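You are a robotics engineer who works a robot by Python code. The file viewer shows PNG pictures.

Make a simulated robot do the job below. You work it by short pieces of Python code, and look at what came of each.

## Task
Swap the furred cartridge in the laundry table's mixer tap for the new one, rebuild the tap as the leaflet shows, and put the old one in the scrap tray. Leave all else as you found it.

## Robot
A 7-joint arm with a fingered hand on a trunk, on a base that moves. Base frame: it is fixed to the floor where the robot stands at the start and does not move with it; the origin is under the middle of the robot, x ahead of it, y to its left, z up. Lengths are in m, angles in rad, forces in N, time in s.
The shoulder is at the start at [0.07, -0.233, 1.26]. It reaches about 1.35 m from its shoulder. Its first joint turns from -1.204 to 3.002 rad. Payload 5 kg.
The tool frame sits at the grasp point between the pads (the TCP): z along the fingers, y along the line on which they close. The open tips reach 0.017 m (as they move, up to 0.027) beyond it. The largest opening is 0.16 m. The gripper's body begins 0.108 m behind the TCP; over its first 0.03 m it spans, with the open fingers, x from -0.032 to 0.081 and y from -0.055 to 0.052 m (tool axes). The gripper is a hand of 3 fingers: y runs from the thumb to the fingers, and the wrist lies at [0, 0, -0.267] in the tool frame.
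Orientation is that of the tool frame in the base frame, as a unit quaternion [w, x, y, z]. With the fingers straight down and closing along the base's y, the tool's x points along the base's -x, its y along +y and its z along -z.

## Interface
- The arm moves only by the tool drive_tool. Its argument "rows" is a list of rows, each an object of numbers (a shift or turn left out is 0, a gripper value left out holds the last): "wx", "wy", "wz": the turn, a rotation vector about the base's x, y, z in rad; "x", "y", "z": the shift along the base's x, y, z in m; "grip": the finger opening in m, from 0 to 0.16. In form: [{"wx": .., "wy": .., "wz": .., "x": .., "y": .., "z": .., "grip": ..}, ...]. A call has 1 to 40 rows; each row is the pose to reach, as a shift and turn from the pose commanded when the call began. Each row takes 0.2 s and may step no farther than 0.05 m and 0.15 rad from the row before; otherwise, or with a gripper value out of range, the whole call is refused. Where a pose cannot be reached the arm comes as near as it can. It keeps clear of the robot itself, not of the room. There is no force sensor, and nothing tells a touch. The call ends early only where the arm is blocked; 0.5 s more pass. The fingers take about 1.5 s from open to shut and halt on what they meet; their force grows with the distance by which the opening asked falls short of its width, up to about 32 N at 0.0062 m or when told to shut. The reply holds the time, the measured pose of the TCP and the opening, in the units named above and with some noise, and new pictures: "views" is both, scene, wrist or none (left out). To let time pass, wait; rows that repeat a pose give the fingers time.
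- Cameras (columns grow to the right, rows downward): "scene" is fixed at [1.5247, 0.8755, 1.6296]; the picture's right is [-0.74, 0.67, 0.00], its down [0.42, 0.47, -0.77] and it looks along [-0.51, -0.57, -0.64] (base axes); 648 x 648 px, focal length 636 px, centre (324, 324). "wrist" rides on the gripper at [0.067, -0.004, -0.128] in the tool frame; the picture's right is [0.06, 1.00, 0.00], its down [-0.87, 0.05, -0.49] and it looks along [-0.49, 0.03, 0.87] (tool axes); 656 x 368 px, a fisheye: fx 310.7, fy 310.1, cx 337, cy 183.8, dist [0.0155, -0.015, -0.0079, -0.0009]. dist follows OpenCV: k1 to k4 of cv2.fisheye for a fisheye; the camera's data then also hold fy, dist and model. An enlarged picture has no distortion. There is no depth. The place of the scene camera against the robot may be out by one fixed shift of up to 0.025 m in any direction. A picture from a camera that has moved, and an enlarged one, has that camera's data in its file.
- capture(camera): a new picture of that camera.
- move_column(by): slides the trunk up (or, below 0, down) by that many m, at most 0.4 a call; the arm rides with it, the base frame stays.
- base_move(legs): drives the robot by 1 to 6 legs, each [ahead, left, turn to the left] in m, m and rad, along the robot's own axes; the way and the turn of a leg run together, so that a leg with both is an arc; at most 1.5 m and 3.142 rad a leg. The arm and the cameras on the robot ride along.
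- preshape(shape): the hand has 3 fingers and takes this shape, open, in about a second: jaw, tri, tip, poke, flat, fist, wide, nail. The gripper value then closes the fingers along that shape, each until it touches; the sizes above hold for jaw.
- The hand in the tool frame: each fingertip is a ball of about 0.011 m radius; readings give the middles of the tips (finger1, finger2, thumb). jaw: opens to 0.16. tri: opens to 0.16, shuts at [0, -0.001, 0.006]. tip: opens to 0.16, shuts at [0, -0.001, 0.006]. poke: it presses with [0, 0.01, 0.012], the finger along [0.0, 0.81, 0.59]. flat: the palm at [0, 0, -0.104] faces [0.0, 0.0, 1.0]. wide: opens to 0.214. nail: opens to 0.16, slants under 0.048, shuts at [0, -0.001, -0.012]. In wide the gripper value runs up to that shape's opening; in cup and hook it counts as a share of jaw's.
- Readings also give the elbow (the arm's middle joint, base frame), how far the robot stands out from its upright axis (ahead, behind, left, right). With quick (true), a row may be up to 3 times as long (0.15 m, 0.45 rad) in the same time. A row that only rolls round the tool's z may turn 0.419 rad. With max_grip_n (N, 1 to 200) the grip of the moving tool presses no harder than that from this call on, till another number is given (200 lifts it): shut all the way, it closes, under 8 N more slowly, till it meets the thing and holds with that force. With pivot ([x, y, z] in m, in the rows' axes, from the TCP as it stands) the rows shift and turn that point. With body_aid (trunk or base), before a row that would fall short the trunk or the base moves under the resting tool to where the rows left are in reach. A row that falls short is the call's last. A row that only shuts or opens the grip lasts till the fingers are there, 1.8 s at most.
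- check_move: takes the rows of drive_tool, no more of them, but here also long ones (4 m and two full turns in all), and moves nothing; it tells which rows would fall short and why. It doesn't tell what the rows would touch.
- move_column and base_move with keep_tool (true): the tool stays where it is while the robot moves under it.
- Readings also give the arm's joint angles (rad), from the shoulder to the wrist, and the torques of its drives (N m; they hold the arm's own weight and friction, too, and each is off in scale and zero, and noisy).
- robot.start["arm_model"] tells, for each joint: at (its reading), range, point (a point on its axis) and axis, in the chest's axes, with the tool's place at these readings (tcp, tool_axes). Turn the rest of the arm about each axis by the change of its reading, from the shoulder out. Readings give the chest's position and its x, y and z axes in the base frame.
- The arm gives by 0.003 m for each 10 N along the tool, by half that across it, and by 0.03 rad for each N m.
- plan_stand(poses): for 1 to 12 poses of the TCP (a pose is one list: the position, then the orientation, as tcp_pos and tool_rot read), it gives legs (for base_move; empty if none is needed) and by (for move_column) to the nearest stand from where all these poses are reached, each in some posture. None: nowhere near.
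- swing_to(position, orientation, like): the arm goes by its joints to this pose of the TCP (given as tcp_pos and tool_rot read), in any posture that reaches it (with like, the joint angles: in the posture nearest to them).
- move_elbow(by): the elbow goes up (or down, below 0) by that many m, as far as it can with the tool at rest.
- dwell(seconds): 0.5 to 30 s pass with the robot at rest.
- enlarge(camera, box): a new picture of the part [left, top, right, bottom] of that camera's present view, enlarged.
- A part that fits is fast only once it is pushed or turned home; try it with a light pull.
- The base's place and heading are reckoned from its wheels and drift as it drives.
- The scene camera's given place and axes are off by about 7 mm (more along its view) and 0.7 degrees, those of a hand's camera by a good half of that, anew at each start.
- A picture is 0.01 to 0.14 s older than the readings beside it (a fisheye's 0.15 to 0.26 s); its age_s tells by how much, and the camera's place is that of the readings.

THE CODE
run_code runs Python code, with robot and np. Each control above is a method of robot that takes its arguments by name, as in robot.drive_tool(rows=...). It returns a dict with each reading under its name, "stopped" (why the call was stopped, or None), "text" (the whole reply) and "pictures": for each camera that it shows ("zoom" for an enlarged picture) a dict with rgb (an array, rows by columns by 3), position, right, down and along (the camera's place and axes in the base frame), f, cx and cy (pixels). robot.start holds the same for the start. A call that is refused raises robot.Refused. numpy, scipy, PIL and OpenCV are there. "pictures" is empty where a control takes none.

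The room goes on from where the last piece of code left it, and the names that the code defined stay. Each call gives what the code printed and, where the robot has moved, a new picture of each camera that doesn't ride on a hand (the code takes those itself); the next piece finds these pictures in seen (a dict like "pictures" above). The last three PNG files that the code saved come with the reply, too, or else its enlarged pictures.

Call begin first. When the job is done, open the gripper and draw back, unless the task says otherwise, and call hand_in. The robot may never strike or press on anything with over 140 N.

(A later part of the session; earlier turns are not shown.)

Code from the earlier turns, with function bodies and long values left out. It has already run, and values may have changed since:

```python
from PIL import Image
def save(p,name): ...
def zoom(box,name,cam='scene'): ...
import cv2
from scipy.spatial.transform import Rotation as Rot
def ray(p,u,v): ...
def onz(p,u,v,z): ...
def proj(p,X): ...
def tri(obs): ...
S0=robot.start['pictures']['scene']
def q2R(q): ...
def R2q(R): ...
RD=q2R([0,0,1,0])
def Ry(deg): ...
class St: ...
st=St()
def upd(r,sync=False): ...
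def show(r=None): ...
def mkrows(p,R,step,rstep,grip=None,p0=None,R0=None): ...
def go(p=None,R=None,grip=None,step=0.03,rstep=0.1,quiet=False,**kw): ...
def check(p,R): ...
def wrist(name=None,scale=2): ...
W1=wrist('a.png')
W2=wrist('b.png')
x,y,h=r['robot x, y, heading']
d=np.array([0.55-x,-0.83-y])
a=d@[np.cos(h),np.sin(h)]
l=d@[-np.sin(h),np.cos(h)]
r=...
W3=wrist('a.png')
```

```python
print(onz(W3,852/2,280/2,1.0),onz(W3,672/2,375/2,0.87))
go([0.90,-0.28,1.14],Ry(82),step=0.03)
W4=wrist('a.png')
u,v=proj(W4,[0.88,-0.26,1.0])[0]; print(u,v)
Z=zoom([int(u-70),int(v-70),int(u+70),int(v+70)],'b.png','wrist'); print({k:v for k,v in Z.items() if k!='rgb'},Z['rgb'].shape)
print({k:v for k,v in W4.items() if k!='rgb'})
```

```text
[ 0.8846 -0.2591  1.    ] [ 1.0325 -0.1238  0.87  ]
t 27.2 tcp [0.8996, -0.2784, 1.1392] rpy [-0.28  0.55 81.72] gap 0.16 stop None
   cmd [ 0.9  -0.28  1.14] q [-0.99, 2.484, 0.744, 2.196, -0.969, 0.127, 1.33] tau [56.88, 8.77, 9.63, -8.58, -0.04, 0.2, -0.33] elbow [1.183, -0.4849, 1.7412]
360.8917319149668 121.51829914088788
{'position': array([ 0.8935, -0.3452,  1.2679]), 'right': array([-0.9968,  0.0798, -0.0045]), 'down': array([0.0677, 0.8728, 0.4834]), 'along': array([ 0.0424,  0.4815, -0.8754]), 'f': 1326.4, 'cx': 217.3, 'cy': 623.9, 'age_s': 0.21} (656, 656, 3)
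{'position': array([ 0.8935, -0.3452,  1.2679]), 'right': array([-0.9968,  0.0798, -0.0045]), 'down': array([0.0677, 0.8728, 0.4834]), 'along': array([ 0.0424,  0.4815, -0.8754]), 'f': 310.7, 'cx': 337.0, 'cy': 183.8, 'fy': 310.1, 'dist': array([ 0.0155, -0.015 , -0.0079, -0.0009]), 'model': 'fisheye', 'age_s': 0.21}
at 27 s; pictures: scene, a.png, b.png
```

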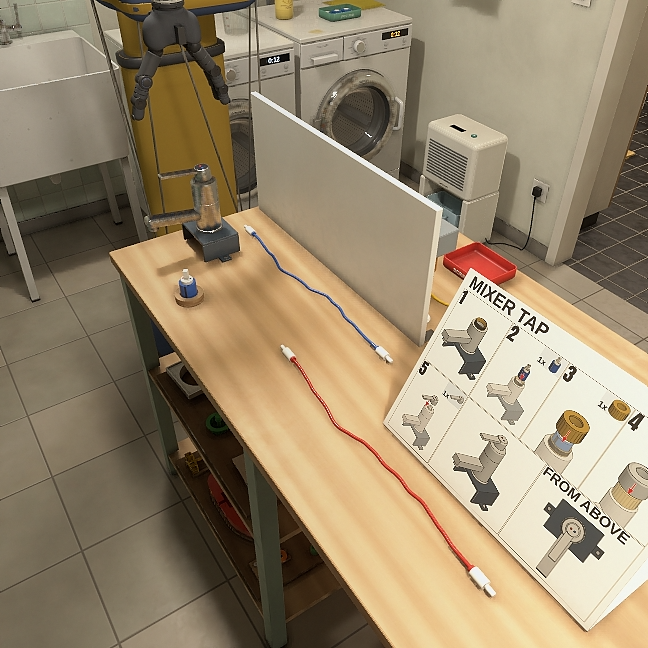

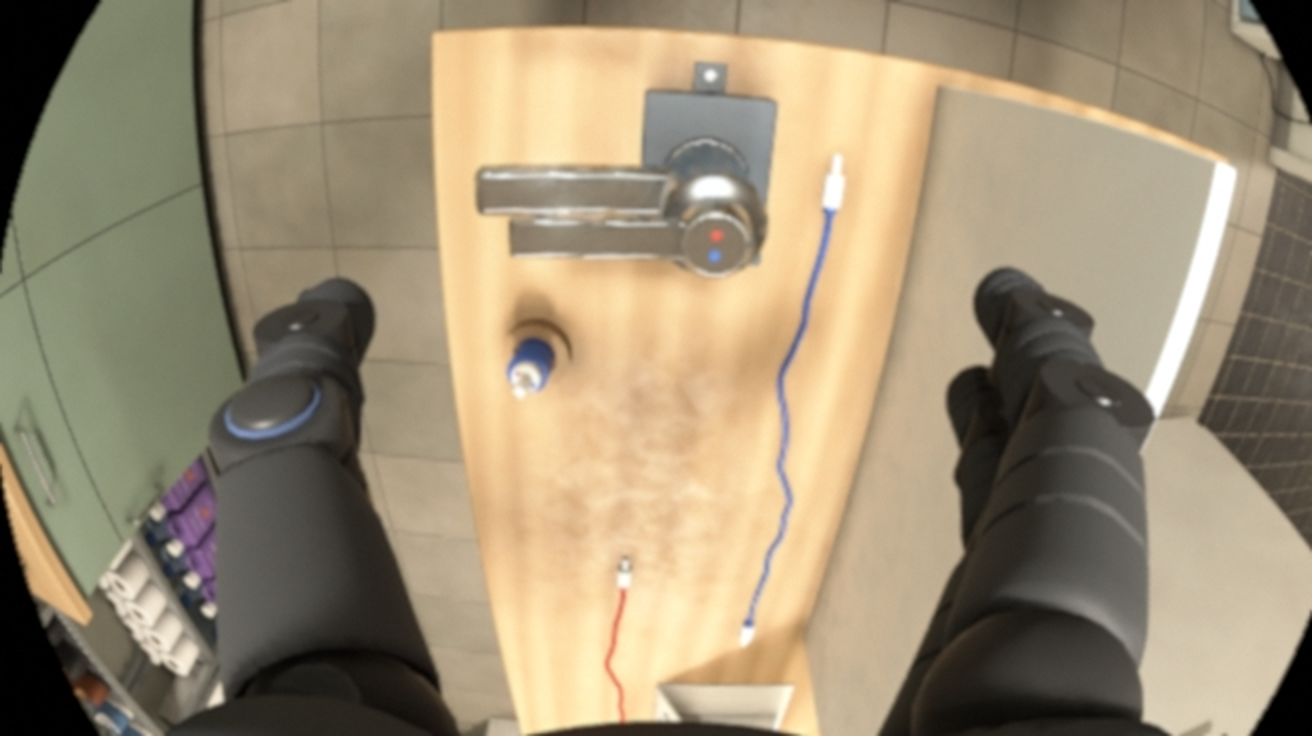

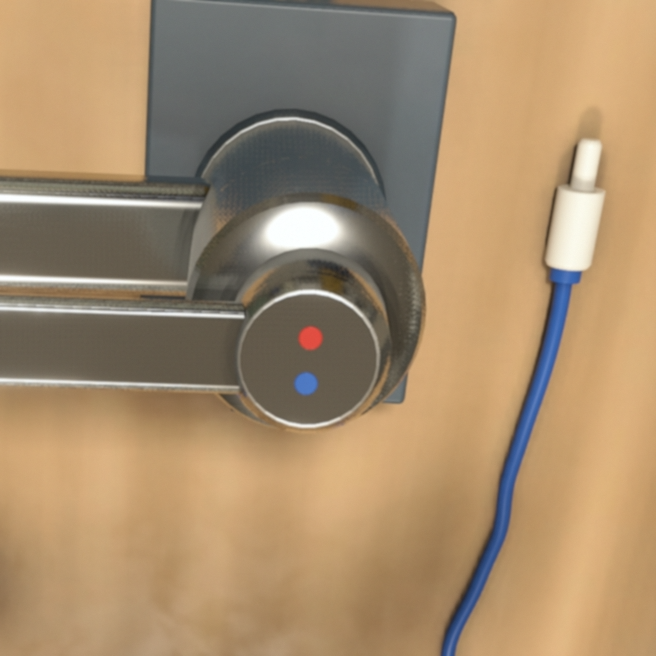

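```python
from scipy import ndimage as ndi
def wz(X,half=0.035,name=None):
    """enlarged wrist picture round a world point"""
    w=robot.capture(camera='wrist')['pictures']['wrist']
    u,v=proj(w,X)[0]; d=np.linalg.norm(np.array(X)-w['position']); h=int(min(180,max(30,310*half/d)))
    u=int(np.clip(u,h,656-h)); v=int(np.clip(v,h,368-h))
    return zoom([u-h,v-h,u+h,v+h],name or 'z.png','wrist')
def sz(X,half=0.06,name=None):
    u,v=proj(SC,X)[0]; d=np.linalg.norm(np.array(X)-SC['position']); h=int(max(20,636*half/d))
    u=int(np.clip(u,h,648-h)); v=int(np.clip(v,h,648-h))
    return zoom([u-h,v-h,u+h,v+h],name or 'z.png','scene')
SC=S0
def dots(p,X,rad=0.012):
    im=p['rgb'].astype(float); r,g,b=im[...,0],im[...,1],im[...,2]
    u0,v0=proj(p,X)[0]; R=p['f']*rad/np.linalg.norm(np.array(X)-p['position'])*1.6
    yy,xx=np.mgrid[:im.shape[0],:im.shape[1]]; near=np.hypot(xx-u0,yy-v0)<R
    out=[]
    for m in ((r>1.7*g)&(r>1.7*b)&(r>90),(b>1.5*r)&(b>1.25*g)&(b>90)):
        L,n=ndi.label(ndi.binary_opening(m&near,iterations=1))
        if n==0: out.append(None); continue
        s=ndi.sum(np.ones_like(r),L,range(1,n+1)); k=np.argmax(s)+1
        c=ndi.center_of_mass(L==k); out.append((c[1]+0.5,c[0]+0.5,s[k-1]))
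    return out
T0=np.array([0.884,-0.259,0.995])
cal=[]
def tilt(yaw,ax=0,ay=0): return Rot.from_euler('xy',[ax,ay],degrees=True)*Ry(yaw)
poses=[([0.885,-0.26,1.14],Ry(82)),([0.885,-0.26,1.07],Ry(82)),([0.885,-0.26,1.07],Ry(127)),([0.885,-0.26,1.07],Ry(172)),([0.885,-0.26,1.14],Ry(172)),([0.885,-0.26,1.10],Ry(217)),([0.885,-0.26,1.10],Ry(262))]
for p,R in poses:
    go(p,R,quiet=True); robot.dwell(seconds=0.6)
    z=wz(T0); d=dots(z,T0); cal.append((z,d)); print(st.last['tcp_pos'],st.last['joint angles'],d)
print(tri([(z,d[0][0],d[0][1]) for z,d in cal])); print(tri([(z,d[1][0],d[1][1]) for z,d in cal]))
```

```text
[0.8829, -0.2567, 1.1394] [-1.011, 2.519, 0.773, 2.159, -0.972, 0.145, 1.342] [(np.float64(368.6514269073966), np.float64(335.9344787419918), np.float64(1717.0)), (np.float64(362.7298850574713), np.float64(425.6704980842912), np.float64(1566.0))]
[0.8859, -0.2604, 1.07] [-1.124, 2.534, 0.74, 2.122, -0.918, 0.042, 1.319] [(np.float64(340.2383120825744), np.float64(323.72222222222223), np.float64(1647.0)), (np.float64(334.0896907216495), np.float64(409.5982817869416), np.float64(1455.0))]
[0.8829, -0.2574, 1.0688] [-1.091, 2.566, 0.688, 2.128, -0.864, 0.045, 0.546] [(np.float64(363.36172106824927), np.float64(344.33738872403563), np.float64(1685.0)), (np.float64(296.0493421052632), np.float64(401.01973684210526), np.float64(1520.0))]
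[0.8853, -0.2594, 1.069] [-1.086, 2.569, 0.681, 2.131, -0.857, 0.044, -0.236] [(np.float64(369.83856209150326), np.float64(387.68823529411765), np.float64(1530.0)), (np.float64(279.8455696202532), np.float64(376.0126582278481), np.float64(790.0))]
[0.8838, -0.258, 1.1426] [-0.969, 2.548, 0.709, 2.164, -0.906, 0.148, -0.22] [(np.float64(367.4427692307692), np.float64(388.9393846153846), np.float64(1625.0)), (np.float64(278.36742424242425), np.float64(382.8030303030303), np.float64(1584.0))]
[0.8831, -0.2582, 1.0997] [-1.04, 2.557, 0.698, 2.147, -0.885, 0.089, -1.019] [(np.float64(321.22549019607845), np.float64(391.5), np.float64(51.0)), (np.float64(273.0784469096672), np.float64(335.9849445324881), np.float64(1262.0))]
[0.8829, -0.2586, 1.0998] [-1.03, 2.564, 0.681, 2.149, -0.864, 0.093, -1.801] [None, None]
Traceback (most recent call last):
  File "code12", line 31, in <module>
    print(tri([(z,d[0][0],d[0][1]) for z,d in cal])); print(tri([(z,d[1][0],d[1][1]) for z,d in cal]))
                  ~~~~^^^
TypeError: 'NoneType' object is not subscriptable
at 43 s; pictures: scene, z.png
```

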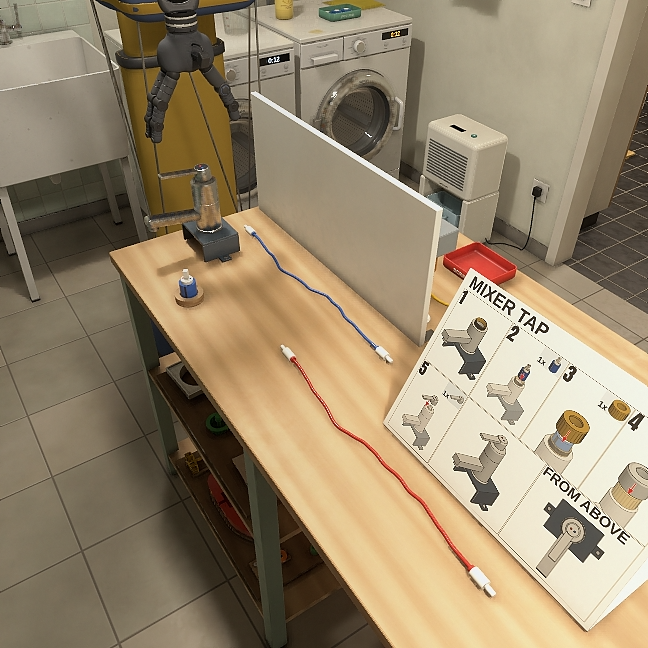

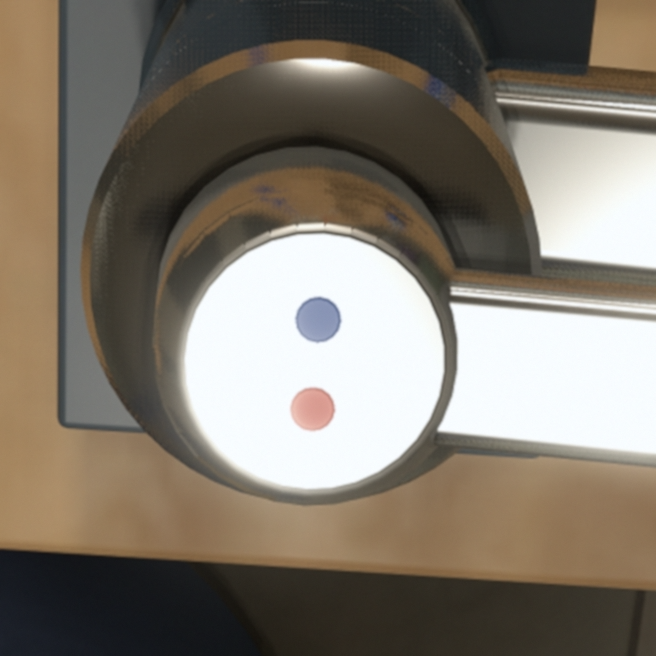

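```python
from scipy.optimize import least_squares, minimize
AM=robot.start['arm_model']; Q0=np.array(AM['at']); RG=np.array(AM['range'])
def fk(q):
    R=np.eye(3); t=np.zeros(3); pts=[]
    for i in range(7):
        a=np.array(AM['axis'][i]); a/=np.linalg.norm(a); p=np.array(AM['point'][i])
        pts.append(R@p+t)
        Ri=Rot.from_rotvec(a*(q[i]-Q0[i])).as_matrix()
        t=R@(p-Ri@p)+t; R=R@Ri
    return R@np.array(AM['tcp'])+t, R@np.array(AM['tool_axes']).T, np.array(pts)
def bestik(prel,q0):
    mid=RG.mean(1); half=(RG[:,1]-RG[:,0])/2
    def f(q):
        p,R,_=fk(q)
        return np.r_[100*(p-prel),30*(R[:2,2]),30*(R[2,2]+1),0.5*((q-mid)/half)[:6]**4,0.01*q[6]]
    s=least_squares(f,q0); return s.x,np.linalg.norm(fk(s.x)[0]-prel)
qc=np.array(st.last['joint angles'])
for rel in ([0.63,-0.21],[0.6,-0.35],[0.52,-0.45],[0.45,-0.55]):
    for z in (-0.25,-0.4,-0.55):
        q,e=bestik(np.array(rel+[z]),qc); print(rel,z,np.round(q,2),round(e,4),'margin',np.round(np.minimum(q-RG[:,0],RG[:,1]-q)[:6].min(),2),'elbow',fk(q)[2][3])
```

```text
[0.63, -0.21] -0.25 [-0.86  2.47  0.86  2.16 -1.08  0.32 -0.12] 0.0001 margin 0.1 elbow [ 0.4291 -0.5515  0.2833]
[0.63, -0.21] -0.4 [-1.08  2.51  0.77  2.13 -0.95  0.09 -0.17] 0.0001 margin 0.06 elbow [ 0.4923 -0.5343  0.2026]
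[0.63, -0.21] -0.55 [-1.29  2.59  0.67  2.02 -0.79 -0.07 -0.23] 0.0002 margin -0.14 elbow [ 0.5456 -0.5004  0.1107]
[0.6, -0.35] -0.25 [-0.65  2.3   0.56  2.2  -1.05  0.32 -0.04] 0.0 margin 0.27 elbow [ 0.3268 -0.6298  0.2944]
[0.6, -0.35] -0.4 [-0.91  2.32  0.51  2.17 -0.89  0.09 -0.09] 0.0001 margin 0.24 elbow [ 0.4002 -0.6209  0.2236]
[0.6, -0.35] -0.55 [-1.17  2.42  0.44  2.06 -0.67 -0.07 -0.15] 0.0001 margin -0.01 elbow [ 0.4761 -0.5845  0.1438]
[0.52, -0.45] -0.25 [-0.34  2.18  0.2   2.3  -1.04  0.3   0.02] 0.0 margin 0.22 elbow [ 0.2088 -0.6806  0.3007]
[0.52, -0.45] -0.4 [-0.68  2.13  0.24  2.26 -0.9   0.04 -0.02] 0.0 margin 0.25 elbow [ 0.2873 -0.6943  0.2214]
[0.52, -0.45] -0.55 [-1.03  2.23  0.22  2.14 -0.63 -0.13 -0.1 ] 0.0001 margin 0.12 elbow [ 0.3872 -0.6617  0.1556]
[0.45, -0.55] -0.25 [ 0.03  2.15 -0.24  2.3  -1.03  0.3   0.04] 0.0001 margin 0.21 elbow [ 0.0947 -0.6984  0.3054]
[0.45, -0.55] -0.4 [-0.27  2.   -0.21  2.27 -0.93  0.03  0.02] 0.0 margin 0.25 elbow [ 0.1635 -0.7371  0.2148]
[0.45, -0.55] -0.55 [-0.79  1.93  0.03  2.14 -0.76 -0.16 -0.06] 0.0001 margin 0.36 elbow [ 0.2359 -0.7487  0.1206]
at 43 s; pictures: none, as the robot has not moved
```

```python
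go([0.92,-0.28,1.2],Ry(172),quiet=True)
go([1.12,-0.47,1.27],Ry(120))
r=upd(robot.base_move(legs=[[0,0,0.47]]),True); print(r['robot x, y, heading'],r['stopped'],r['tcp_pos'])
r=upd(robot.move_column(by=-0.1),True); print(r['text'])
```

```text
t 48.7 tcp [1.1196, -0.4672, 1.2682] rpy [  0.27  -0.24 120.15] gap 0.16 stop None
   cmd [ 1.12 -0.47  1.27] q [-0.274, 1.857, 0.401, 2.363, -1.45, 0.271, 0.182] tau [25.35, 34.94, 10.45, -9.46, -0.13, -0.04, -0.22] elbow [1.3284, -0.8371, 1.6666]
[0.5488, -0.8394, 1.848] None [0.8945, -0.2508, 1.2686]
time_s: 52.4
tcp_pos: [0.8939, -0.25, 1.1689]
tool_rot: [0.002, 0.959, -0.284, 0.0]
finger_gap: 0.16
shape: jaw
fingertips: [[0.0154, 0.09, 0.0055], [-0.0148, 0.0896, 0.0059], [-0.0008, -0.0923, 0.0046]]
joint angles: [-0.276, 1.854, 0.403, 2.365, -1.456, 0.269, 0.178]
joint torques: [24.31, 34.94, 11.32, -9.09, -0.15, 0.12, -0.2]
elbow: [1.2489, -0.4898, 1.568]
trunk travel left (down, up): [-0.801, 0.139]
robot x, y, heading: [0.5488, -0.8394, 1.848]
stands out: [0.551, 0.28, 0.28, 0.873]
chest position: [0.5539, -0.8309, 1.4131]
chest axes: [[-0.267, 0.9637, -0.0021], [-0.9637, -0.267, 0.0057], [0.0049, 0.0036, 1.0]]
at 52 s; pictures: scene
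```

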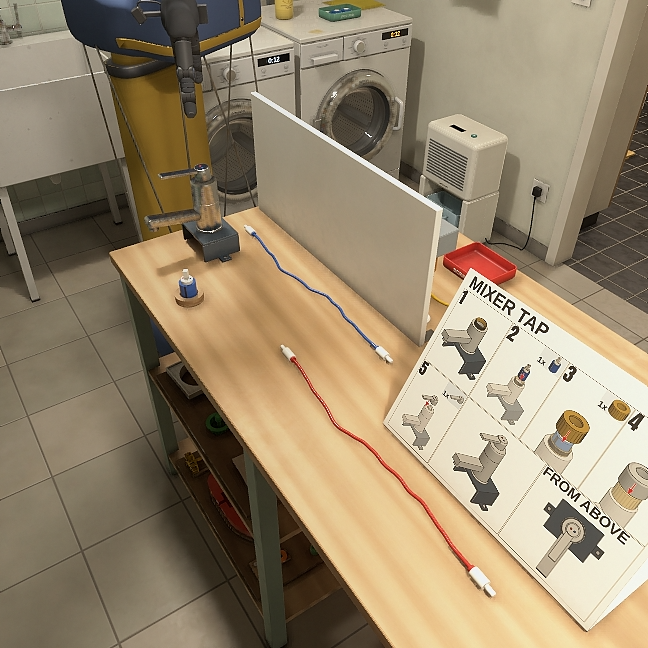

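```python
r=upd(robot.move_elbow(by=0.09),True); show()
def dots(p,X,rad=0.0105):
    im=cv2.GaussianBlur(p['rgb'].astype(float),(0,0),1.0); r,g,b=im[...,0],im[...,1],im[...,2]
    u0,v0=proj(p,X)[0]; R=p['f']*rad/np.linalg.norm(np.array(X)-p['position'])*1.5
    yy,xx=np.mgrid[:im.shape[0],:im.shape[1]]; near=np.hypot(xx-u0,yy-v0)<R
    out=[]
    for sc in (r-g-np.abs(g-b)*0.5, b-r):
        s=np.where(near,sc,-99); pk=np.unravel_index(np.argmax(cv2.GaussianBlur(s,(0,0),5)),s.shape)
        bg=np.median(sc[near]); th=(np.median(sc[pk[0]-4:pk[0]+5,pk[1]-4:pk[1]+5])+bg)/2
        L,n=ndi.label(sc>th); m=ndi.binary_fill_holes(L==L[pk])
        c=ndi.center_of_mass(m); out.append((round(float(c[1]+0.5),1),round(float(c[0]+0.5),1),int(m.sum())))
    return out
cal=[]
poses=[([0.885,-0.26,1.14],Ry(172)),([0.885,-0.26,1.05],Ry(172)),([0.885,-0.26,1.07],Ry(127)),([0.885,-0.26,1.05],Ry(82)),([0.885,-0.26,1.14],Ry(82)),([0.885,-0.26,1.08],Ry(37)),([0.885,-0.26,1.08],Ry(5)),
       ([0.93,-0.24,1.08],Ry(82)),([0.86,-0.32,1.08],Ry(82)),([0.90,-0.21,1.08],Ry(172)),([0.885,-0.26,1.08],Ry(217)),([0.885,-0.26,1.08],Ry(262)),([0.885,-0.26,1.08],Ry(295))]
for p,R in poses:
    go(p,R,quiet=True); upd(robot.dwell(seconds=0.6))
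    z=wz(T0); d=dots(z,T0); cal.append((z,d)); print(st.last['tcp_pos'],st.last['joint angles'],d)
print(tri([(z,d[0][0],d[0][1]) for z,d in cal])); print(tri([(z,d[1][0],d[1][1]) for z,d in cal]))
```

```text
t 53.7 tcp [0.8936, -0.2503, 1.1665] rpy [  0.22   0.07 147.01] gap 0.16 stop None
   cmd [ 0.8936 -0.2503  1.1665] q [-0.14, 2.037, 0.126, 2.368, -1.213, 0.293, 0.188] tau [24.32, 34.24, 10.43, -9.51, -0.31, 0.36, -0.26] elbow [1.2152, -0.5023, 1.6628]
[0.8848, -0.2599, 1.1407] [-0.188, 2.03, 0.119, 2.4, -1.175, 0.234, -0.209] [(371.1, 343.9, 1574), (281.7, 337.6, 1585)]
[0.8861, -0.2591, 1.0498] [-0.403, 1.993, 0.122, 2.377, -1.08, 0.049, -0.223] [(379.5, 345.3, 1508), (288.6, 339.2, 1543)]
[0.8857, -0.2599, 1.07] [-0.351, 1.984, 0.131, 2.388, -1.122, 0.087, 0.564] [(363.8, 316.2, 1621), (295.1, 373.5, 1538)]
[0.8856, -0.2595, 1.0511] [-0.415, 1.976, 0.154, 2.381, -1.112, 0.047, 1.347] [(317.0, 305.5, 1562), (310.6, 391.3, 1451)]
[0.8846, -0.2594, 1.1413] [-0.204, 2.004, 0.161, 2.396, -1.218, 0.236, 1.358] [(326.8, 311.9, 1618), (320.3, 401.9, 1529)]
[0.8858, -0.2596, 1.0811] [-0.349, 1.974, 0.168, 2.388, -1.162, 0.11, 2.136] [(289.7, 335.0, 1559), (348.8, 401.6, 1488)]
[0.8846, -0.2591, 1.0812] [-0.349, 1.965, 0.175, 2.388, -1.171, 0.115, 2.698] [(266.7, 368.7, 1471), (352.6, 394.4, 1448)]
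[0.9299, -0.2392, 1.0796] [-0.209, 1.916, 0.033, 2.313, -1.206, 0.122, 1.222] [(290.8, 327.5, 1555), (276.4, 415.0, 1453)]
[0.8624, -0.3131, 1.0826] [-0.29, 2.122, 0.023, 2.52, -0.976, 0.072, 1.468] [(333.3, 297.5, 1487), (329.8, 377.5, 1405)]
[0.9029, -0.2053, 1.0804] [-0.361, 2.162, 0.014, 2.265, -0.922, 0.18, -0.288] [(363.2, 351.2, 1463), (274.0, 345.2, 1468)]
[0.8891, -0.2547, 1.0806] [-0.309, 2.18, -0.042, 2.382, -0.888, 0.127, -1.002] [(375.5, 392.1, 1468), (316.8, 326.9, 1563)]
[0.8891, -0.2548, 1.0812] [-0.305, 2.203, -0.059, 2.382, -0.859, 0.134, -1.784] [(337.9, 410.9, 1306), (343.2, 322.6, 1378)]
[0.8903, -0.2546, 1.0826] [-0.307, 2.224, -0.073, 2.382, -0.836, 0.138, -2.36] [(315.2, 416.6, 1432), (367.9, 348.0, 1526)]
(array([ 0.8849, -0.2646,  1.0003]), array([0.0007, 0.0004, 0.0005, 0.0005, 0.001 , 0.0004, 0.0014, 0.0023,
       0.0018, 0.001 , 0.0009, 0.0007, 0.0009]))
(array([ 0.8864, -0.2549,  1.0003]), array([0.0008, 0.0003, 0.0005, 0.0005, 0.001 , 0.0004, 0.0014, 0.0023,
       0.0018, 0.001 , 0.001 , 0.0007, 0.001 ]))
at 88 s; pictures: scene, z.png
```

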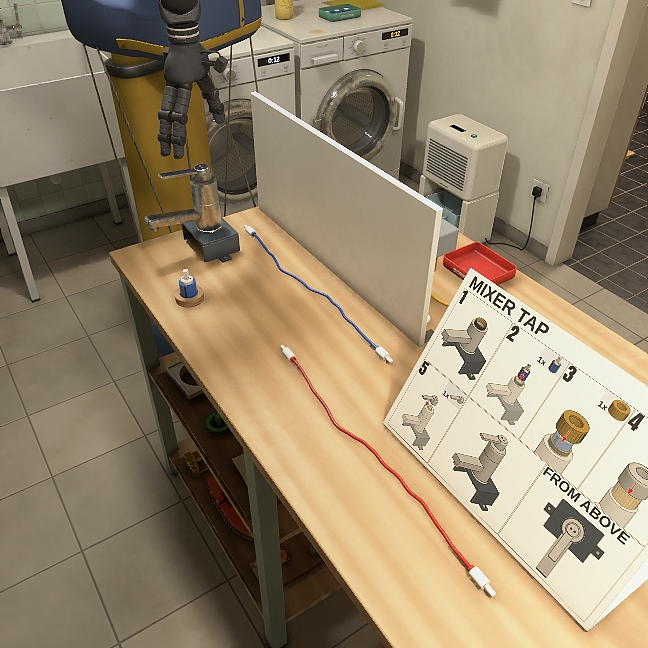

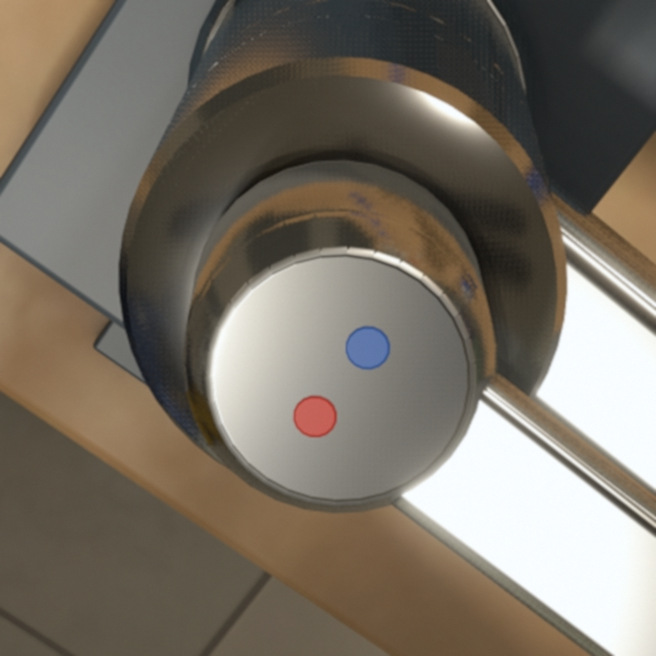

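```python
def corr(p,c):
    M=np.stack([p['right'],p['down'],p['along']],1)
    q=dict(p); M2=M@Rot.from_rotvec(c[3:6]).as_matrix()
    q['position']=np.array(p['position'])+M@c[:3]; q['right'],q['down'],q['along']=M2.T
    return q
def res(x,pri=True):
    out=[]
    for z,d in cal:
        q=corr(z,x[:6])
        for k in (0,1):
            X=x[6+3*k:9+3*k]; e=(proj(q,X)[0]-np.array(d[k][:2]))/z['f']*np.linalg.norm(X-q['position'])
            out+=list(e/0.0006)
    return np.r_[out,x[:3]/0.004,x[3:6]/0.007] if pri else np.array(out)*0.6
s=least_squares(res,np.r_[np.zeros(6),0.885,-0.2646,1,0.886,-0.255,1]); print(s.x); print(res(s.x,False).reshape(-1,4).round(2))
print(np.sqrt(np.diag(np.linalg.inv(s.jac.T@s.jac))))
for i in range(4):
    r=robot.dwell(seconds=0.5); print(r['tcp_pos'],r['tool_rot'],r['joint angles'],r['robot x, y, heading'],r['chest position'])
```

```text
[ 0.0013 -0.0031 -0.0016 -0.0041 -0.0064  0.0069  0.8848 -0.2649  0.994
  0.8863 -0.255   0.994 ]
[[ 0.99  0.86  0.99  0.87]
 [ 0.3   0.29  0.28  0.31]
 [-0.5   0.41 -0.5   0.42]
 [ 0.15  0.47  0.13  0.45]
 [-0.93  0.01 -0.92  0.01]
 [-0.61  0.07 -0.62  0.06]
 [ 0.65 -0.7   0.66 -0.72]
 [ 0.53 -0.62  0.52 -0.59]
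 [-0.61 -0.2  -0.63 -0.23]
 [-0.55  0.08 -0.54  0.09]
 [ 0.11 -0.46  0.04 -0.49]
 [ 0.4   0.07  0.45  0.16]
 [ 0.09 -0.31  0.1  -0.34]]
[0.0009 0.0021 0.0035 0.0036 0.0038 0.0036 0.0002 0.0002 0.0041 0.0002
 0.0002 0.0041]
[0.8896, -0.2554, 1.0807] [0.0, 0.539, 0.842, -0.001] [-0.307, 2.224, -0.073, 2.382, -0.836, 0.138, -2.358] [0.5488, -0.8394, 1.848] [0.5538, -0.8308, 1.4115]
[0.8897, -0.2554, 1.0807] [0.0, 0.539, 0.842, -0.001] [-0.307, 2.224, -0.073, 2.382, -0.836, 0.138, -2.358] [0.5488, -0.8394, 1.848] [0.5538, -0.8308, 1.4115]
[0.8897, -0.2554, 1.0807] [0.0, 0.539, 0.842, -0.001] [-0.307, 2.224, -0.073, 2.382, -0.836, 0.138, -2.358] [0.5488, -0.8394, 1.848] [0.5538, -0.8308, 1.4115]
[0.8897, -0.2554, 1.0807] [0.0, 0.539, 0.842, -0.001] [-0.307, 2.224, -0.073, 2.382, -0.836, 0.138, -2.358] [0.5488, -0.8394, 1.848] [0.5538, -0.8308, 1.4115]
at 90 s; pictures: scene
```

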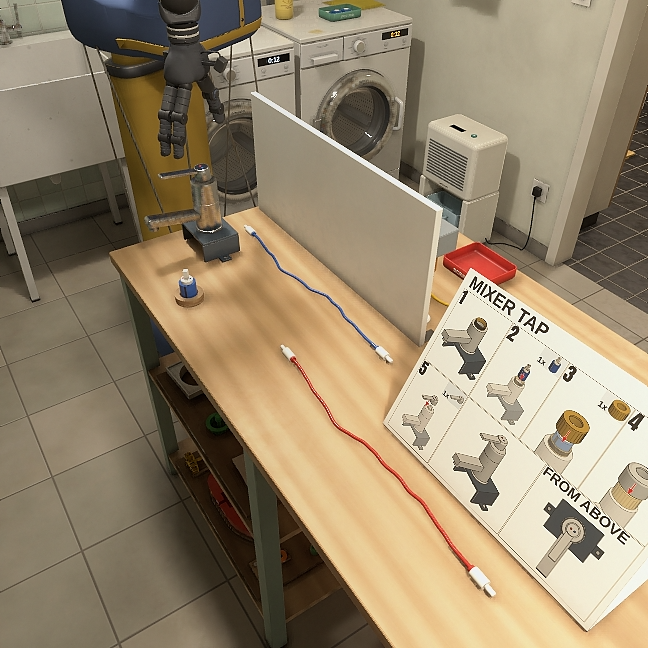

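```python
def goc(p,R=None,tol=0.0006,n=3,**kw):
    """go, then correct on the measured pose (free air only)"""
    p=np.array(p,float); R=st.R if R is None else R
    off=st.p-np.array(st.last['tcp_pos'])
    if np.linalg.norm(off)>0.012: off*=0
    r=go(p+off,R,quiet=True,**kw)
    for i in range(n):
        if r['stopped']: break
        e=p-np.array(r['tcp_pos'])
        if np.linalg.norm(e)<tol: break
        r=go(st.p+e,st.R,quiet=True)
    return r
for p,R in [([0.885,-0.26,1.08],tilt(172,0,0)),([0.885,-0.29,1.08],tilt(172,22,0)),([0.87,-0.26,1.08],tilt(172,0,-15)),([0.92,-0.26,1.08],tilt(172,0,22)),([0.885,-0.23,1.08],tilt(172,-15,0)),
            ([0.885,-0.26,1.08],tilt(82,0,0)),([0.885,-0.29,1.08],tilt(82,25,0)),([0.92,-0.26,1.08],tilt(82,0,22)),([0.885,-0.23,1.08],tilt(82,-15,0))]:
    r=go(p,R,quiet=True); upd(robot.dwell(seconds=0.5))
    z=wz(T0); d=dots(z,T0); cal.append((z,d)); print(st.last['tcp_pos'],st.last['joint angles'],d)
    if r['stopped']: break
s=least_squares(res,s.x); print(s.x); print(res(s.x,False).reshape(-1,4).round(2))
print(np.sqrt(np.diag(np.linalg.inv(s.jac.T@s.jac))))
```

```text
[0.8886, -0.2541, 1.0813] [-0.304, 2.159, -0.024, 2.382, -0.918, 0.131, -0.218] [(384.4, 357.9, 1561), (292.6, 351.4, 1571)]
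[0.8888, -0.2697, 1.0816] [-0.199, 2.203, -0.194, 2.52, -0.77, -0.141, -0.192] [(374.5, 364.6, 1439), (287.2, 352.3, 1438)]
[0.8737, -0.2386, 1.0812] [-0.63, 2.377, 0.246, 2.274, -1.068, 0.288, -0.07] [(380.0, 330.5, 1504), (290.4, 328.5, 1574)]
[0.9248, -0.2392, 1.0819] [0.007, 1.888, -0.276, 2.128, -1.014, 0.518, -0.602] [(396.0, 372.6, 1282), (307.9, 373.9, 1329)]
[0.8874, -0.2089, 1.0816] [-0.661, 2.264, 0.223, 2.018, -1.082, 0.641, -0.407] [(391.3, 355.6, 1349), (311.3, 360.0, 1500)]
[0.8908, -0.2402, 1.082] [-0.073, 1.778, -0.023, 2.306, -1.206, 0.182, 1.183] [(324.9, 327.1, 1590), (321.4, 415.9, 1474)]
[0.889, -0.2626, 1.0794] [0.323, 1.948, -0.581, 2.519, -0.829, -0.164, 1.147] [(337.4, 335.8, 1385), (330.3, 414.1, 1252)]
[0.925, -0.231, 1.0833] [0.281, 1.878, -0.592, 2.103, -0.85, 0.593, 0.937] [(350.6, 314.9, 1455), (349.8, 406.4, 1416)]
[0.8887, -0.2001, 1.0816] [-0.586, 2.073, 0.251, 2.011, -1.108, 0.616, 1.127] [(355.8, 309.6, 1495), (355.7, 398.6, 1428)]
[ 0.0013 -0.0001 -0.0072 -0.0036 -0.0064  0.0034  0.8846 -0.265   0.9997
  0.8862 -0.255   0.9997]
[[ 1.26  1.19  1.27  1.2 ]
 [ 0.4   0.49  0.4   0.5 ]
 [-0.25  0.58 -0.25  0.58]
 [ 0.35  0.47  0.33  0.44]
 [-0.56  0.13 -0.55  0.12]
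 [-0.44  0.02 -0.46  0.01]
 [ 0.71 -0.76  0.72 -0.77]
 [ 0.76 -0.35  0.74 -0.33]
 [-0.47 -0.36 -0.5  -0.39]
 [-0.59  0.49 -0.58  0.48]
 [ 0.12 -0.25  0.06 -0.28]
 [ 0.34  0.19  0.39  0.29]
 [ 0.05 -0.28  0.06 -0.29]
 [-0.39 -0.59 -0.34 -0.58]
 [-0.4  -0.93 -0.48 -0.93]
 [ 0.69  0.96  0.68  0.99]
 [-0.28 -0.36 -0.27 -0.36]
 [-0.14 -0.71 -0.14 -0.72]
 [ 0.88 -0.58  0.87 -0.58]
 [ 0.33  0.7   0.31  0.72]
 [ 0.04  0.01  0.06 -0.03]
 [-2.34 -0.08 -2.31 -0.01]]
[0.0008 0.0008 0.0009 0.0035 0.0037 0.0033 0.0001 0.0001 0.0005 0.0001
 0.0001 0.0005]
at 115 s; pictures: scene, z.png
```

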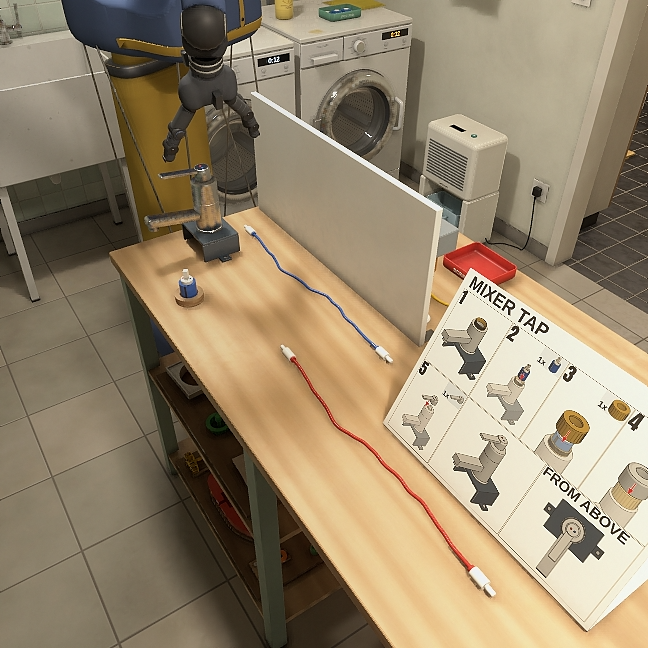

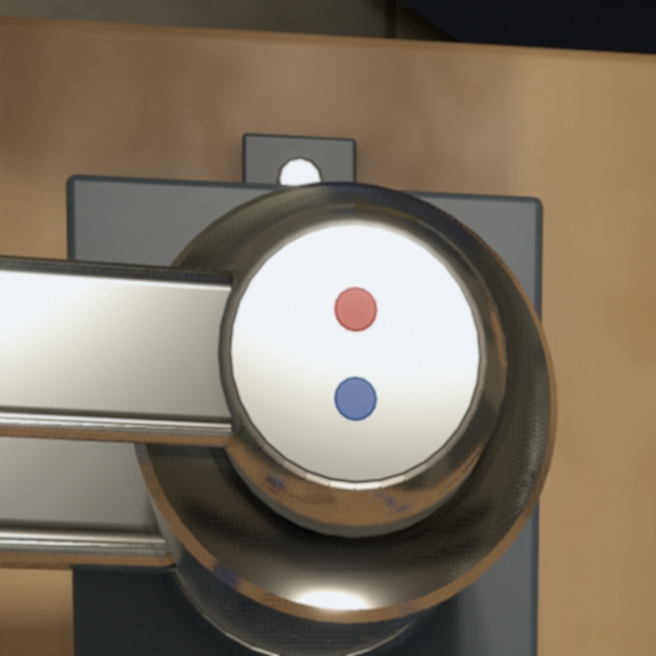

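```python
CW=s.x[:6].copy()
def P(): return np.array(st.last['tcp_pos'])
def RR(): return q2R(st.last['tool_rot'])
def rpy(R=None): return ((R or RR())*RD.inv()).as_euler('xyz',degrees=True)
def show(r=None):
    r=r or st.last
    print('t',r['time_s'],'tcp',r['tcp_pos'],'rpy',np.round(rpy(q2R(r['tool_rot'])),2),'gap',r['finger_gap'],'stop',r['stopped'],'| q',r.get('joint angles'),'tau',r.get('joint torques'))
def rel(dp=(0,0,0),w=(0,0,0),grip=None,step=0.03,rstep=0.1,quiet=False,**kw):
    dp=np.array(dp,float); w=np.array(w,float)
    n=max(1,int(np.ceil(np.linalg.norm(dp)/step-1e-6)),int(np.ceil(np.linalg.norm(w)/rstep-1e-6)))
    done=0
    while done<n:
        m=min(40,n-done); rows=[]
        for i in range(1,m+1):
            s_=i/n; d=dict(x=float(dp[0]*s_),y=float(dp[1]*s_),z=float(dp[2]*s_),wx=float(w[0]*s_),wy=float(w[1]*s_),wz=float(w[2]*s_))
            if grip is not None: d['grip']=float(grip)
            rows.append(d)
        r=upd(robot.drive_tool(rows=rows,**kw),True); done+=m
        if r['stopped']: print('STOPPED',r['text']); break
    if not quiet: show(r)
    return r
def go(p=None,R=None,n=2,tol=0.0006,quiet=False,step=0.03,rstep=0.1,**kw):
    p=P() if p is None else np.array(p,float); R=RR() if R is None else R
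    r=rel(p-P(),(R*RR().inv()).as_rotvec(),step=step,rstep=rstep,quiet=True,**kw)
    for i in range(n):
        if r['stopped']: break
        e=p-P(); w=(R*RR().inv()).as_rotvec()
        if np.linalg.norm(e)<tol and np.linalg.norm(w)<0.005: break
        r=rel(e,w,step=step,quiet=True)
    if not quiet: show(r)
    return r
def wz(X,half=0.035,name=None):
    w=corr(robot.capture(camera='wrist')['pictures']['wrist'],CW)
    u,v=proj(w,X)[0]; d=np.linalg.norm(np.array(X)-w['position']); h=int(min(180,max(30,310*half/d)))
    u=int(np.clip(u,h,656-h)); v=int(np.clip(v,h,368-h))
    return corr(zoom([u-h,v-h,u+h,v+h],name or 'z.png','wrist'),CW)
C0=np.array([1.032,-0.12,0.86])
go([0.95,-0.22,1.10],Ry(172))
go([1.032,-0.12,1.05],Ry(172))
A1=wz(C0,0.04,'a.png')
go([1.032,-0.12,0.93],Ry(172))
A2=wz(C0,0.04,'b.png')
go([1.032,-0.12,0.95],Ry(262))
A3=wz(C0,0.04,'c.png')
```

```text
t 119.9 tcp [0.95, -0.22, 1.0989] rpy [ -0.33  -0.25 171.74] gap 0.16 stop None | q [-0.162, 2.058, -0.103, 2.267, -1.047, 0.187, -0.393] tau [24.78, 36.37, 10.91, -8.7, -0.06, 0.02, -0.2]
t 122.6 tcp [1.0339, -0.1189, 1.0496] rpy [  0.11   0.01 172.09] gap 0.16 stop None | q [-0.368, 2.037, -0.054, 1.96, -0.991, 0.23, -0.625] tau [33.41, 38.05, 10.62, -8.79, -0.25, 0.09, -0.17]
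t 125.7 tcp [1.031, -0.1215, 0.9324] rpy [  0.     0.   172.09] gap 0.16 stop None | q [-0.661, 1.995, 0.042, 1.909, -0.848, 0.106, -0.625] tau [35.77, 33.06, 11.18, -8.39, -0.18, 0.19, -0.25]
t 130.5 tcp [1.0323, -0.1206, 0.95] rpy [ -0.08  -0.09 -98.03] gap 0.16 stop None | q [-0.63, 2.189, -0.157, 1.936, -0.607, 0.19, -2.101] tau [40.22, 30.53, 7.2, -9.18, 0.12, 0.0, -0.28]
at 131 s; pictures: scene, a.png, b.png, c.png
```

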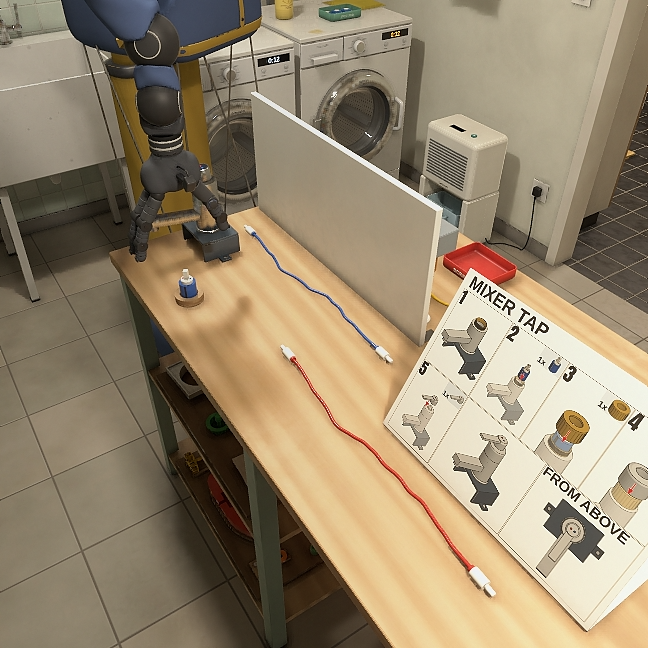

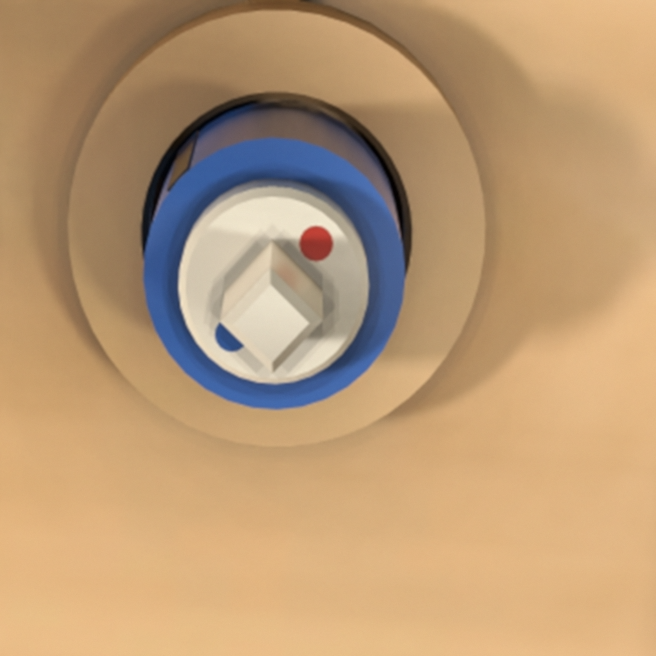

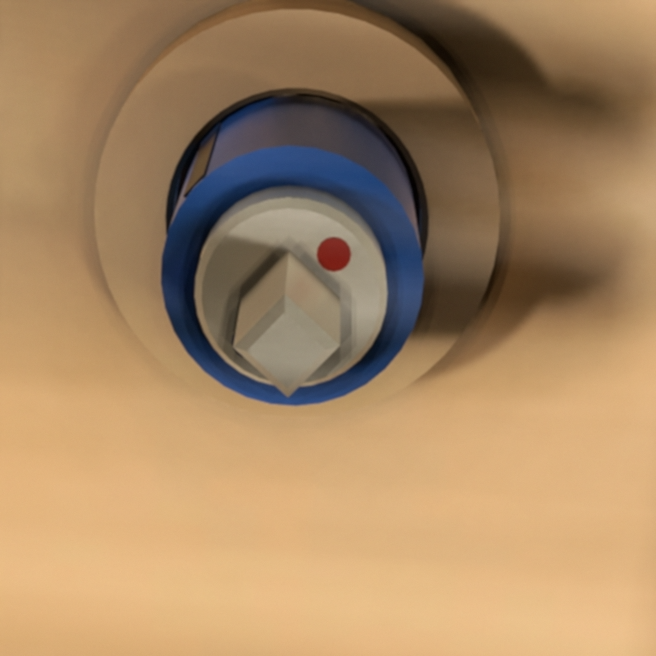

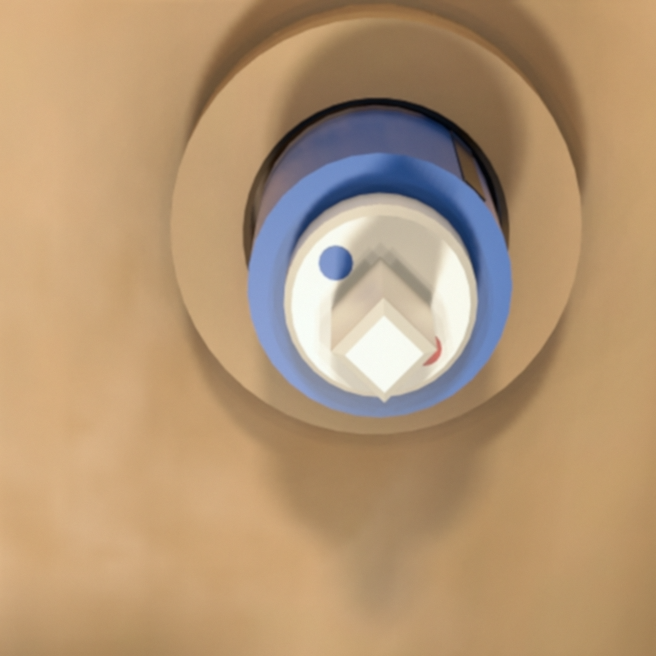

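```python
Xs,e=tri([(A1,272,321),(A2,288,349),(A3,385,354)]); print('stem top',Xs,e)
Xr,e=tri([(A1,316,243),(A2,334,254),(A3,425,349)]); print('red',Xr,e)
Xb,e=tri([(A1,231,336),(A3,335,263)]); print('blue',Xb,e)
go([1.0,-0.12,1.08],Ry(217),n=0)
go([0.93,-0.12,1.12],Ry(172))
B1=corr(wrist(),CW); B1z=wz([0.90,-0.20,0.82],0.1,'a.png')
Sc=zoom([160,255,220,315],'b.png'); St_=zoom([140,155,250,265],'c.png')
```

```text
stem top [ 1.0389 -0.1149  0.8791] [0.0015 0.001  0.0007]
red [ 1.044  -0.1207  0.8596] [0.0016 0.0009 0.0009]
blue [ 1.0339 -0.1081  0.8628] [0.001 0.001]
t 133.1 tcp [0.9999, -0.1209, 1.0795] rpy [   0.29    0.14 -142.91] gap 0.16 stop None | q [-0.374, 2.196, -0.112, 2.018, -0.845, 0.295, -1.3] tau [34.61, 33.14, 9.44, -9.92, -0.02, 0.01, -0.16]
t 136.2 tcp [0.9306, -0.12, 1.1206] rpy [ -0.1   -0.24 171.62] gap 0.16 stop None | q [-0.398, 2.189, 0.077, 2.073, -0.958, 0.305, -0.396] tau [37.02, 33.25, 9.57, -10.41, 0.02, 0.22, -0.19]
at 136 s; pictures: scene, a.png, b.png, c.png
```

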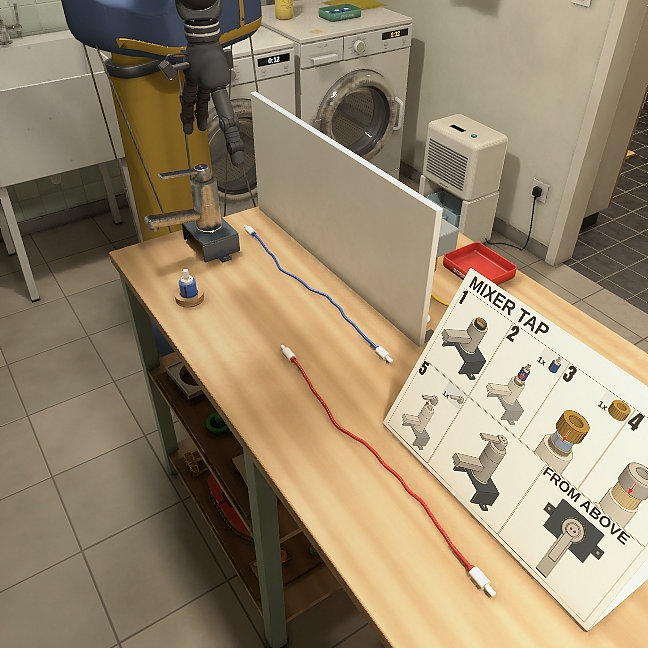

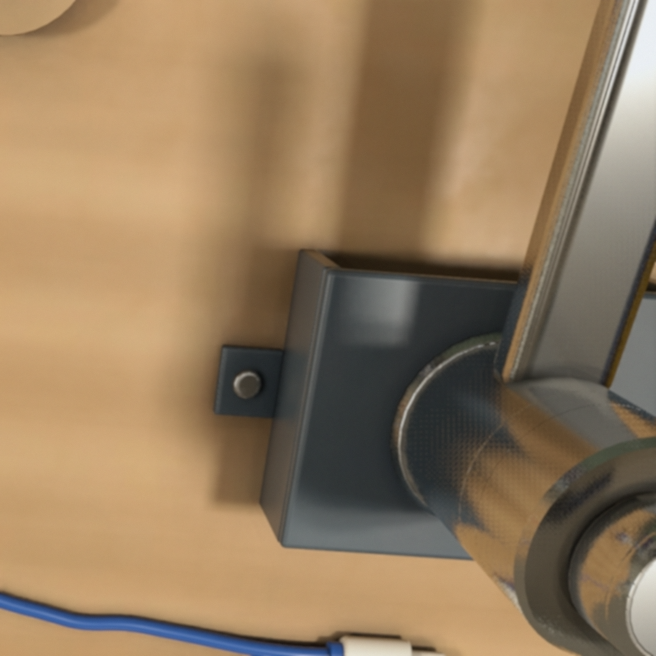

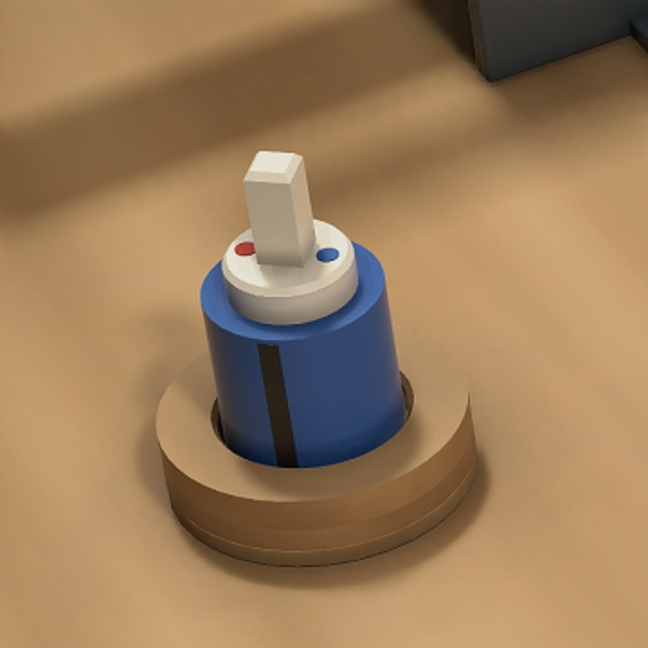

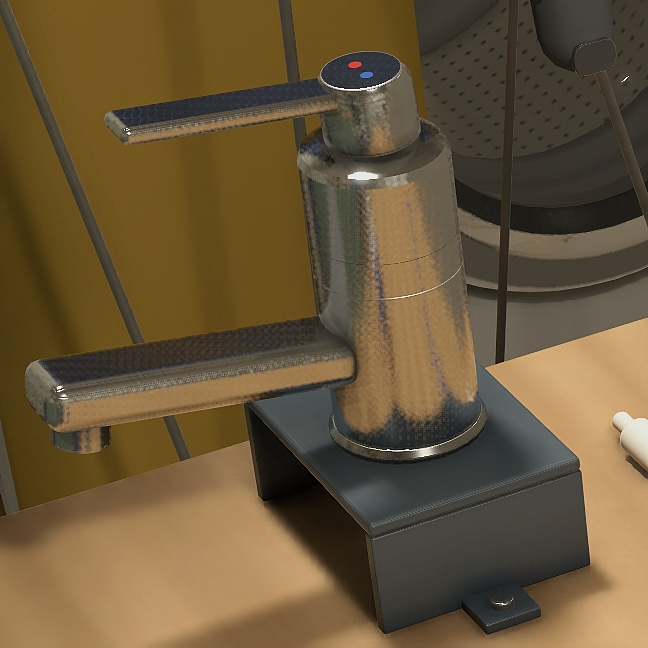

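```python
LR=s.x[6:9].copy(); LB=s.x[9:12].copy(); TAP=(LR+LB)/2
def reproj(p,X,uv): return (proj(p,X)[0]-np.array(uv))/p['f']*np.linalg.norm(X-p['position'])
def res2(x):
    c=x[:6]; a=corr(St_,c); b=corr(Sc,c); o=[]
    o+=list(reproj(a,LR,(354,64))/0.0004); o+=list(reproj(a,LB,(366,75))/0.0004)
    stem=x[6:9]; red=x[9:12]; scr=x[12:15]; c1=x[15:18]; c2=x[18:21]; blue=x[21:24]
    for X,L in ((stem,[(A1,272,321),(A2,288,349),(A3,385,354),(b,276,163)]),(red,[(A1,316,243),(A2,334,254),(A3,425,349),(b,244,248)]),(blue,[(A1,231,336),(A3,335,263),(b,327,255)]),
                (scr,[(a,502,599),(B1z,247,385)]),(c1,[(a,372,531),(B1z,328,268)]),(c2,[(a,579,461),(B1z,285,545)])):
        for p,u,v in L: o+=list(reproj(p,X,(u,v))/0.0008)
    return np.r_[o,c[:3]/0.02,c[3:]/0.02]
s2=least_squares(res2,np.r_[np.zeros(6),Xs,Xr,0.9,-0.2,0.81,0.92,-0.21,0.85,0.85,-0.2,0.85,Xb]); print(s2.x[:6]); print(s2.x[6:].reshape(-1,3)); print(s2.fun.round(1))
CS=s2.x[:6].copy(); SC=corr(S0,CS)
def sz(X,half=0.06,name=None):
    u,v=proj(SC,X)[0]; d=np.linalg.norm(np.array(X)-SC['position']); h=int(max(20,636*half/d))
    u=int(np.clip(round(u),h,648-h)); v=int(np.clip(round(v),h,648-h))
    return corr(zoom([u-h,v-h,u+h,v+h],name or 'z.png','scene'),CS)
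from PIL import ImageDraw
def circ(c,r,n=72):
    t=np.linspace(0,2*np.pi,n); return np.array(c)+np.stack([r*np.cos(t),r*np.sin(t),0*t],1)
def overlay(p,curves,name,scale=1.5):
    im=Image.fromarray(p['rgb']); im=im.resize((int(im.width*scale),int(im.height*scale)),Image.LANCZOS); d=ImageDraw.Draw(im)
    cols=['lime','magenta','cyan','yellow','red','white']
    for i,c in enumerate(curves):
        uv=proj(p,c)*scale
        if len(uv)==1: u,v=uv[0]; d.line([u-6,v,u+6,v],fill=cols[i%6]); d.line([u,v-6,u,v+6],fill=cols[i%6])
        else: d.line([tuple(x) for x in uv],fill=cols[i%6],width=1)
    im.save(name)
def fitc(p,uvs,c0,fixxy=True,fixz=False):
    # circle, horizontal, through picked pixels
    def f(x):
        c=np.array([x[0],x[1],x[2]]); return np.r_[[np.linalg.norm((onz(p,u,v,c[2])-c)[:2])-x[3] for u,v in uvs],(10 if fixxy else 1e-4)*(c[:2]-c0[:2]),(10 if fixz else 0)*(c[2]-c0[2])]
    r=least_squares(f,np.r_[c0,0.02]); return r.x,r.fun[:len(uvs)].round(4)
a=corr(St_,CS); b=corr(Sc,CS)
print('hub top',fitc(a,[(320,72),(401,68),(360,52),(362,89)],TAP))
print('hub bottom',fitc(a,[(324,138),(370,156),(419,133)],TAP))
print('cover top edge',fitc(a,[(298,160),(365,188),(449,150),(420,178)],TAP))
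print('seam1',fitc(a,[(385,265),(430,255),(455,235)],TAP))
print('seam2',fitc(a,[(325,285),(385,300),(430,292),(463,266)],TAP))
print('foot',fitc(a,[(331,425),(400,461),(486,415),(450,451)],TAP))
CN=s2.x[6:9]
print('collar top',fitc(b,[(223,258),(355,255),(290,296)],CN))
print('blue top',fitc(b,[(201,290),(386,278),(295,339)],CN))
print('ring top',fitc(b,[(156,420),(469,405),(315,502)],CN))
print('ring bot',fitc(b,[(172,510),(476,470),(315,566)],CN))
print('lever tip',onz(a,108,115,0.994),onz(a,127,133,0.994))
```

```text
[-0.0574 -0.0053  0.0095 -0.0117  0.0294 -0.0057]
[[ 1.0386 -0.1148  0.8786]
 [ 1.0439 -0.1207  0.8587]
 [ 0.8945 -0.1843  0.8116]
 [ 0.9363 -0.2042  0.8504]
 [ 0.8495 -0.1913  0.8516]
 [ 1.0335 -0.1084  0.8591]]
[-0.2  0.3 -0.   0.1  1.8  1.1 -1.4  0.1  0.3 -0.8 -1.   0.2  1.9  0.8
 -1.1 -0.1  0.7 -1.  -0.2 -0.2  1.4  0.6  0.6 -1.6 -0.2 -0.4  0.8 -0.2
  0.3 -0.7  0.3 -0.1  0.1 -0.3  0.5 -0.2  0.2 -0.5 -2.9 -0.3  0.5 -0.6
  1.5 -0.3]
hub top (array([ 0.8854, -0.26  ,  0.9994,  0.0147]), array([-0.0003, -0.    ,  0.0001,  0.0001]))
hub bottom (array([ 0.8854, -0.26  ,  0.974 ,  0.0172]), array([-0.0015, -0.0001,  0.0016]))
cover top edge (array([ 0.8854, -0.26  ,  0.9665,  0.0276]), array([-0.0016, -0.0005,  0.0014,  0.0006]))
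seam1 (array([ 0.8854, -0.26  ,  0.8455,  0.1449]), array([-0.0104, -0.0034,  0.0138]))
seam2 (array([ 0.8854, -0.26  ,  0.8342,  0.1382]), array([ 0.0057, -0.0127, -0.0076,  0.0146]))
foot (array([ 0.8854, -0.26  ,  1.6276,  1.2813]), array([ 0., -0.,  0., -0.]))
collar top (array([ 1.0386, -0.1148,  0.8568,  0.0122]), array([-0.0004,  0.0006, -0.0002]))
blue top (array([ 1.0386, -0.1148,  0.8505,  0.0171]), array([-0.0006,  0.0007, -0.0001]))
ring top (array([ 1.0386, -0.1148,  0.8211,  0.0294]), array([-0.0009,  0.0011, -0.0003]))
ring bot (array([ 1.0386, -0.1148,  0.8063,  0.0296]), array([-0.001 ,  0.0009,  0.    ]))
lever tip [ 0.9679 -0.2984  0.994 ] [ 0.9701 -0.2823  0.994 ]
at 136 s; pictures: none, as the robot has not moved
```

```python
def tapc(z,r): return circ([TAP[0],TAP[1],z],r)
model=[tapc(0.9995,0.015),tapc(0.974,0.017),tapc(0.967,0.0275),tapc(0.925,0.0275),tapc(0.915,0.0275),tapc(0.853,0.031),np.array([[TAP[0],TAP[1],1.01],[TAP[0],TAP[1],0.81]])]
overlay(a,model,'a.png')
overlay(corr(cal[-3][0],CW),model,'b.png')
overlay(B1z,model,'c.png')
```

```text
at 136 s; pictures: a.png, b.png, c.png
```

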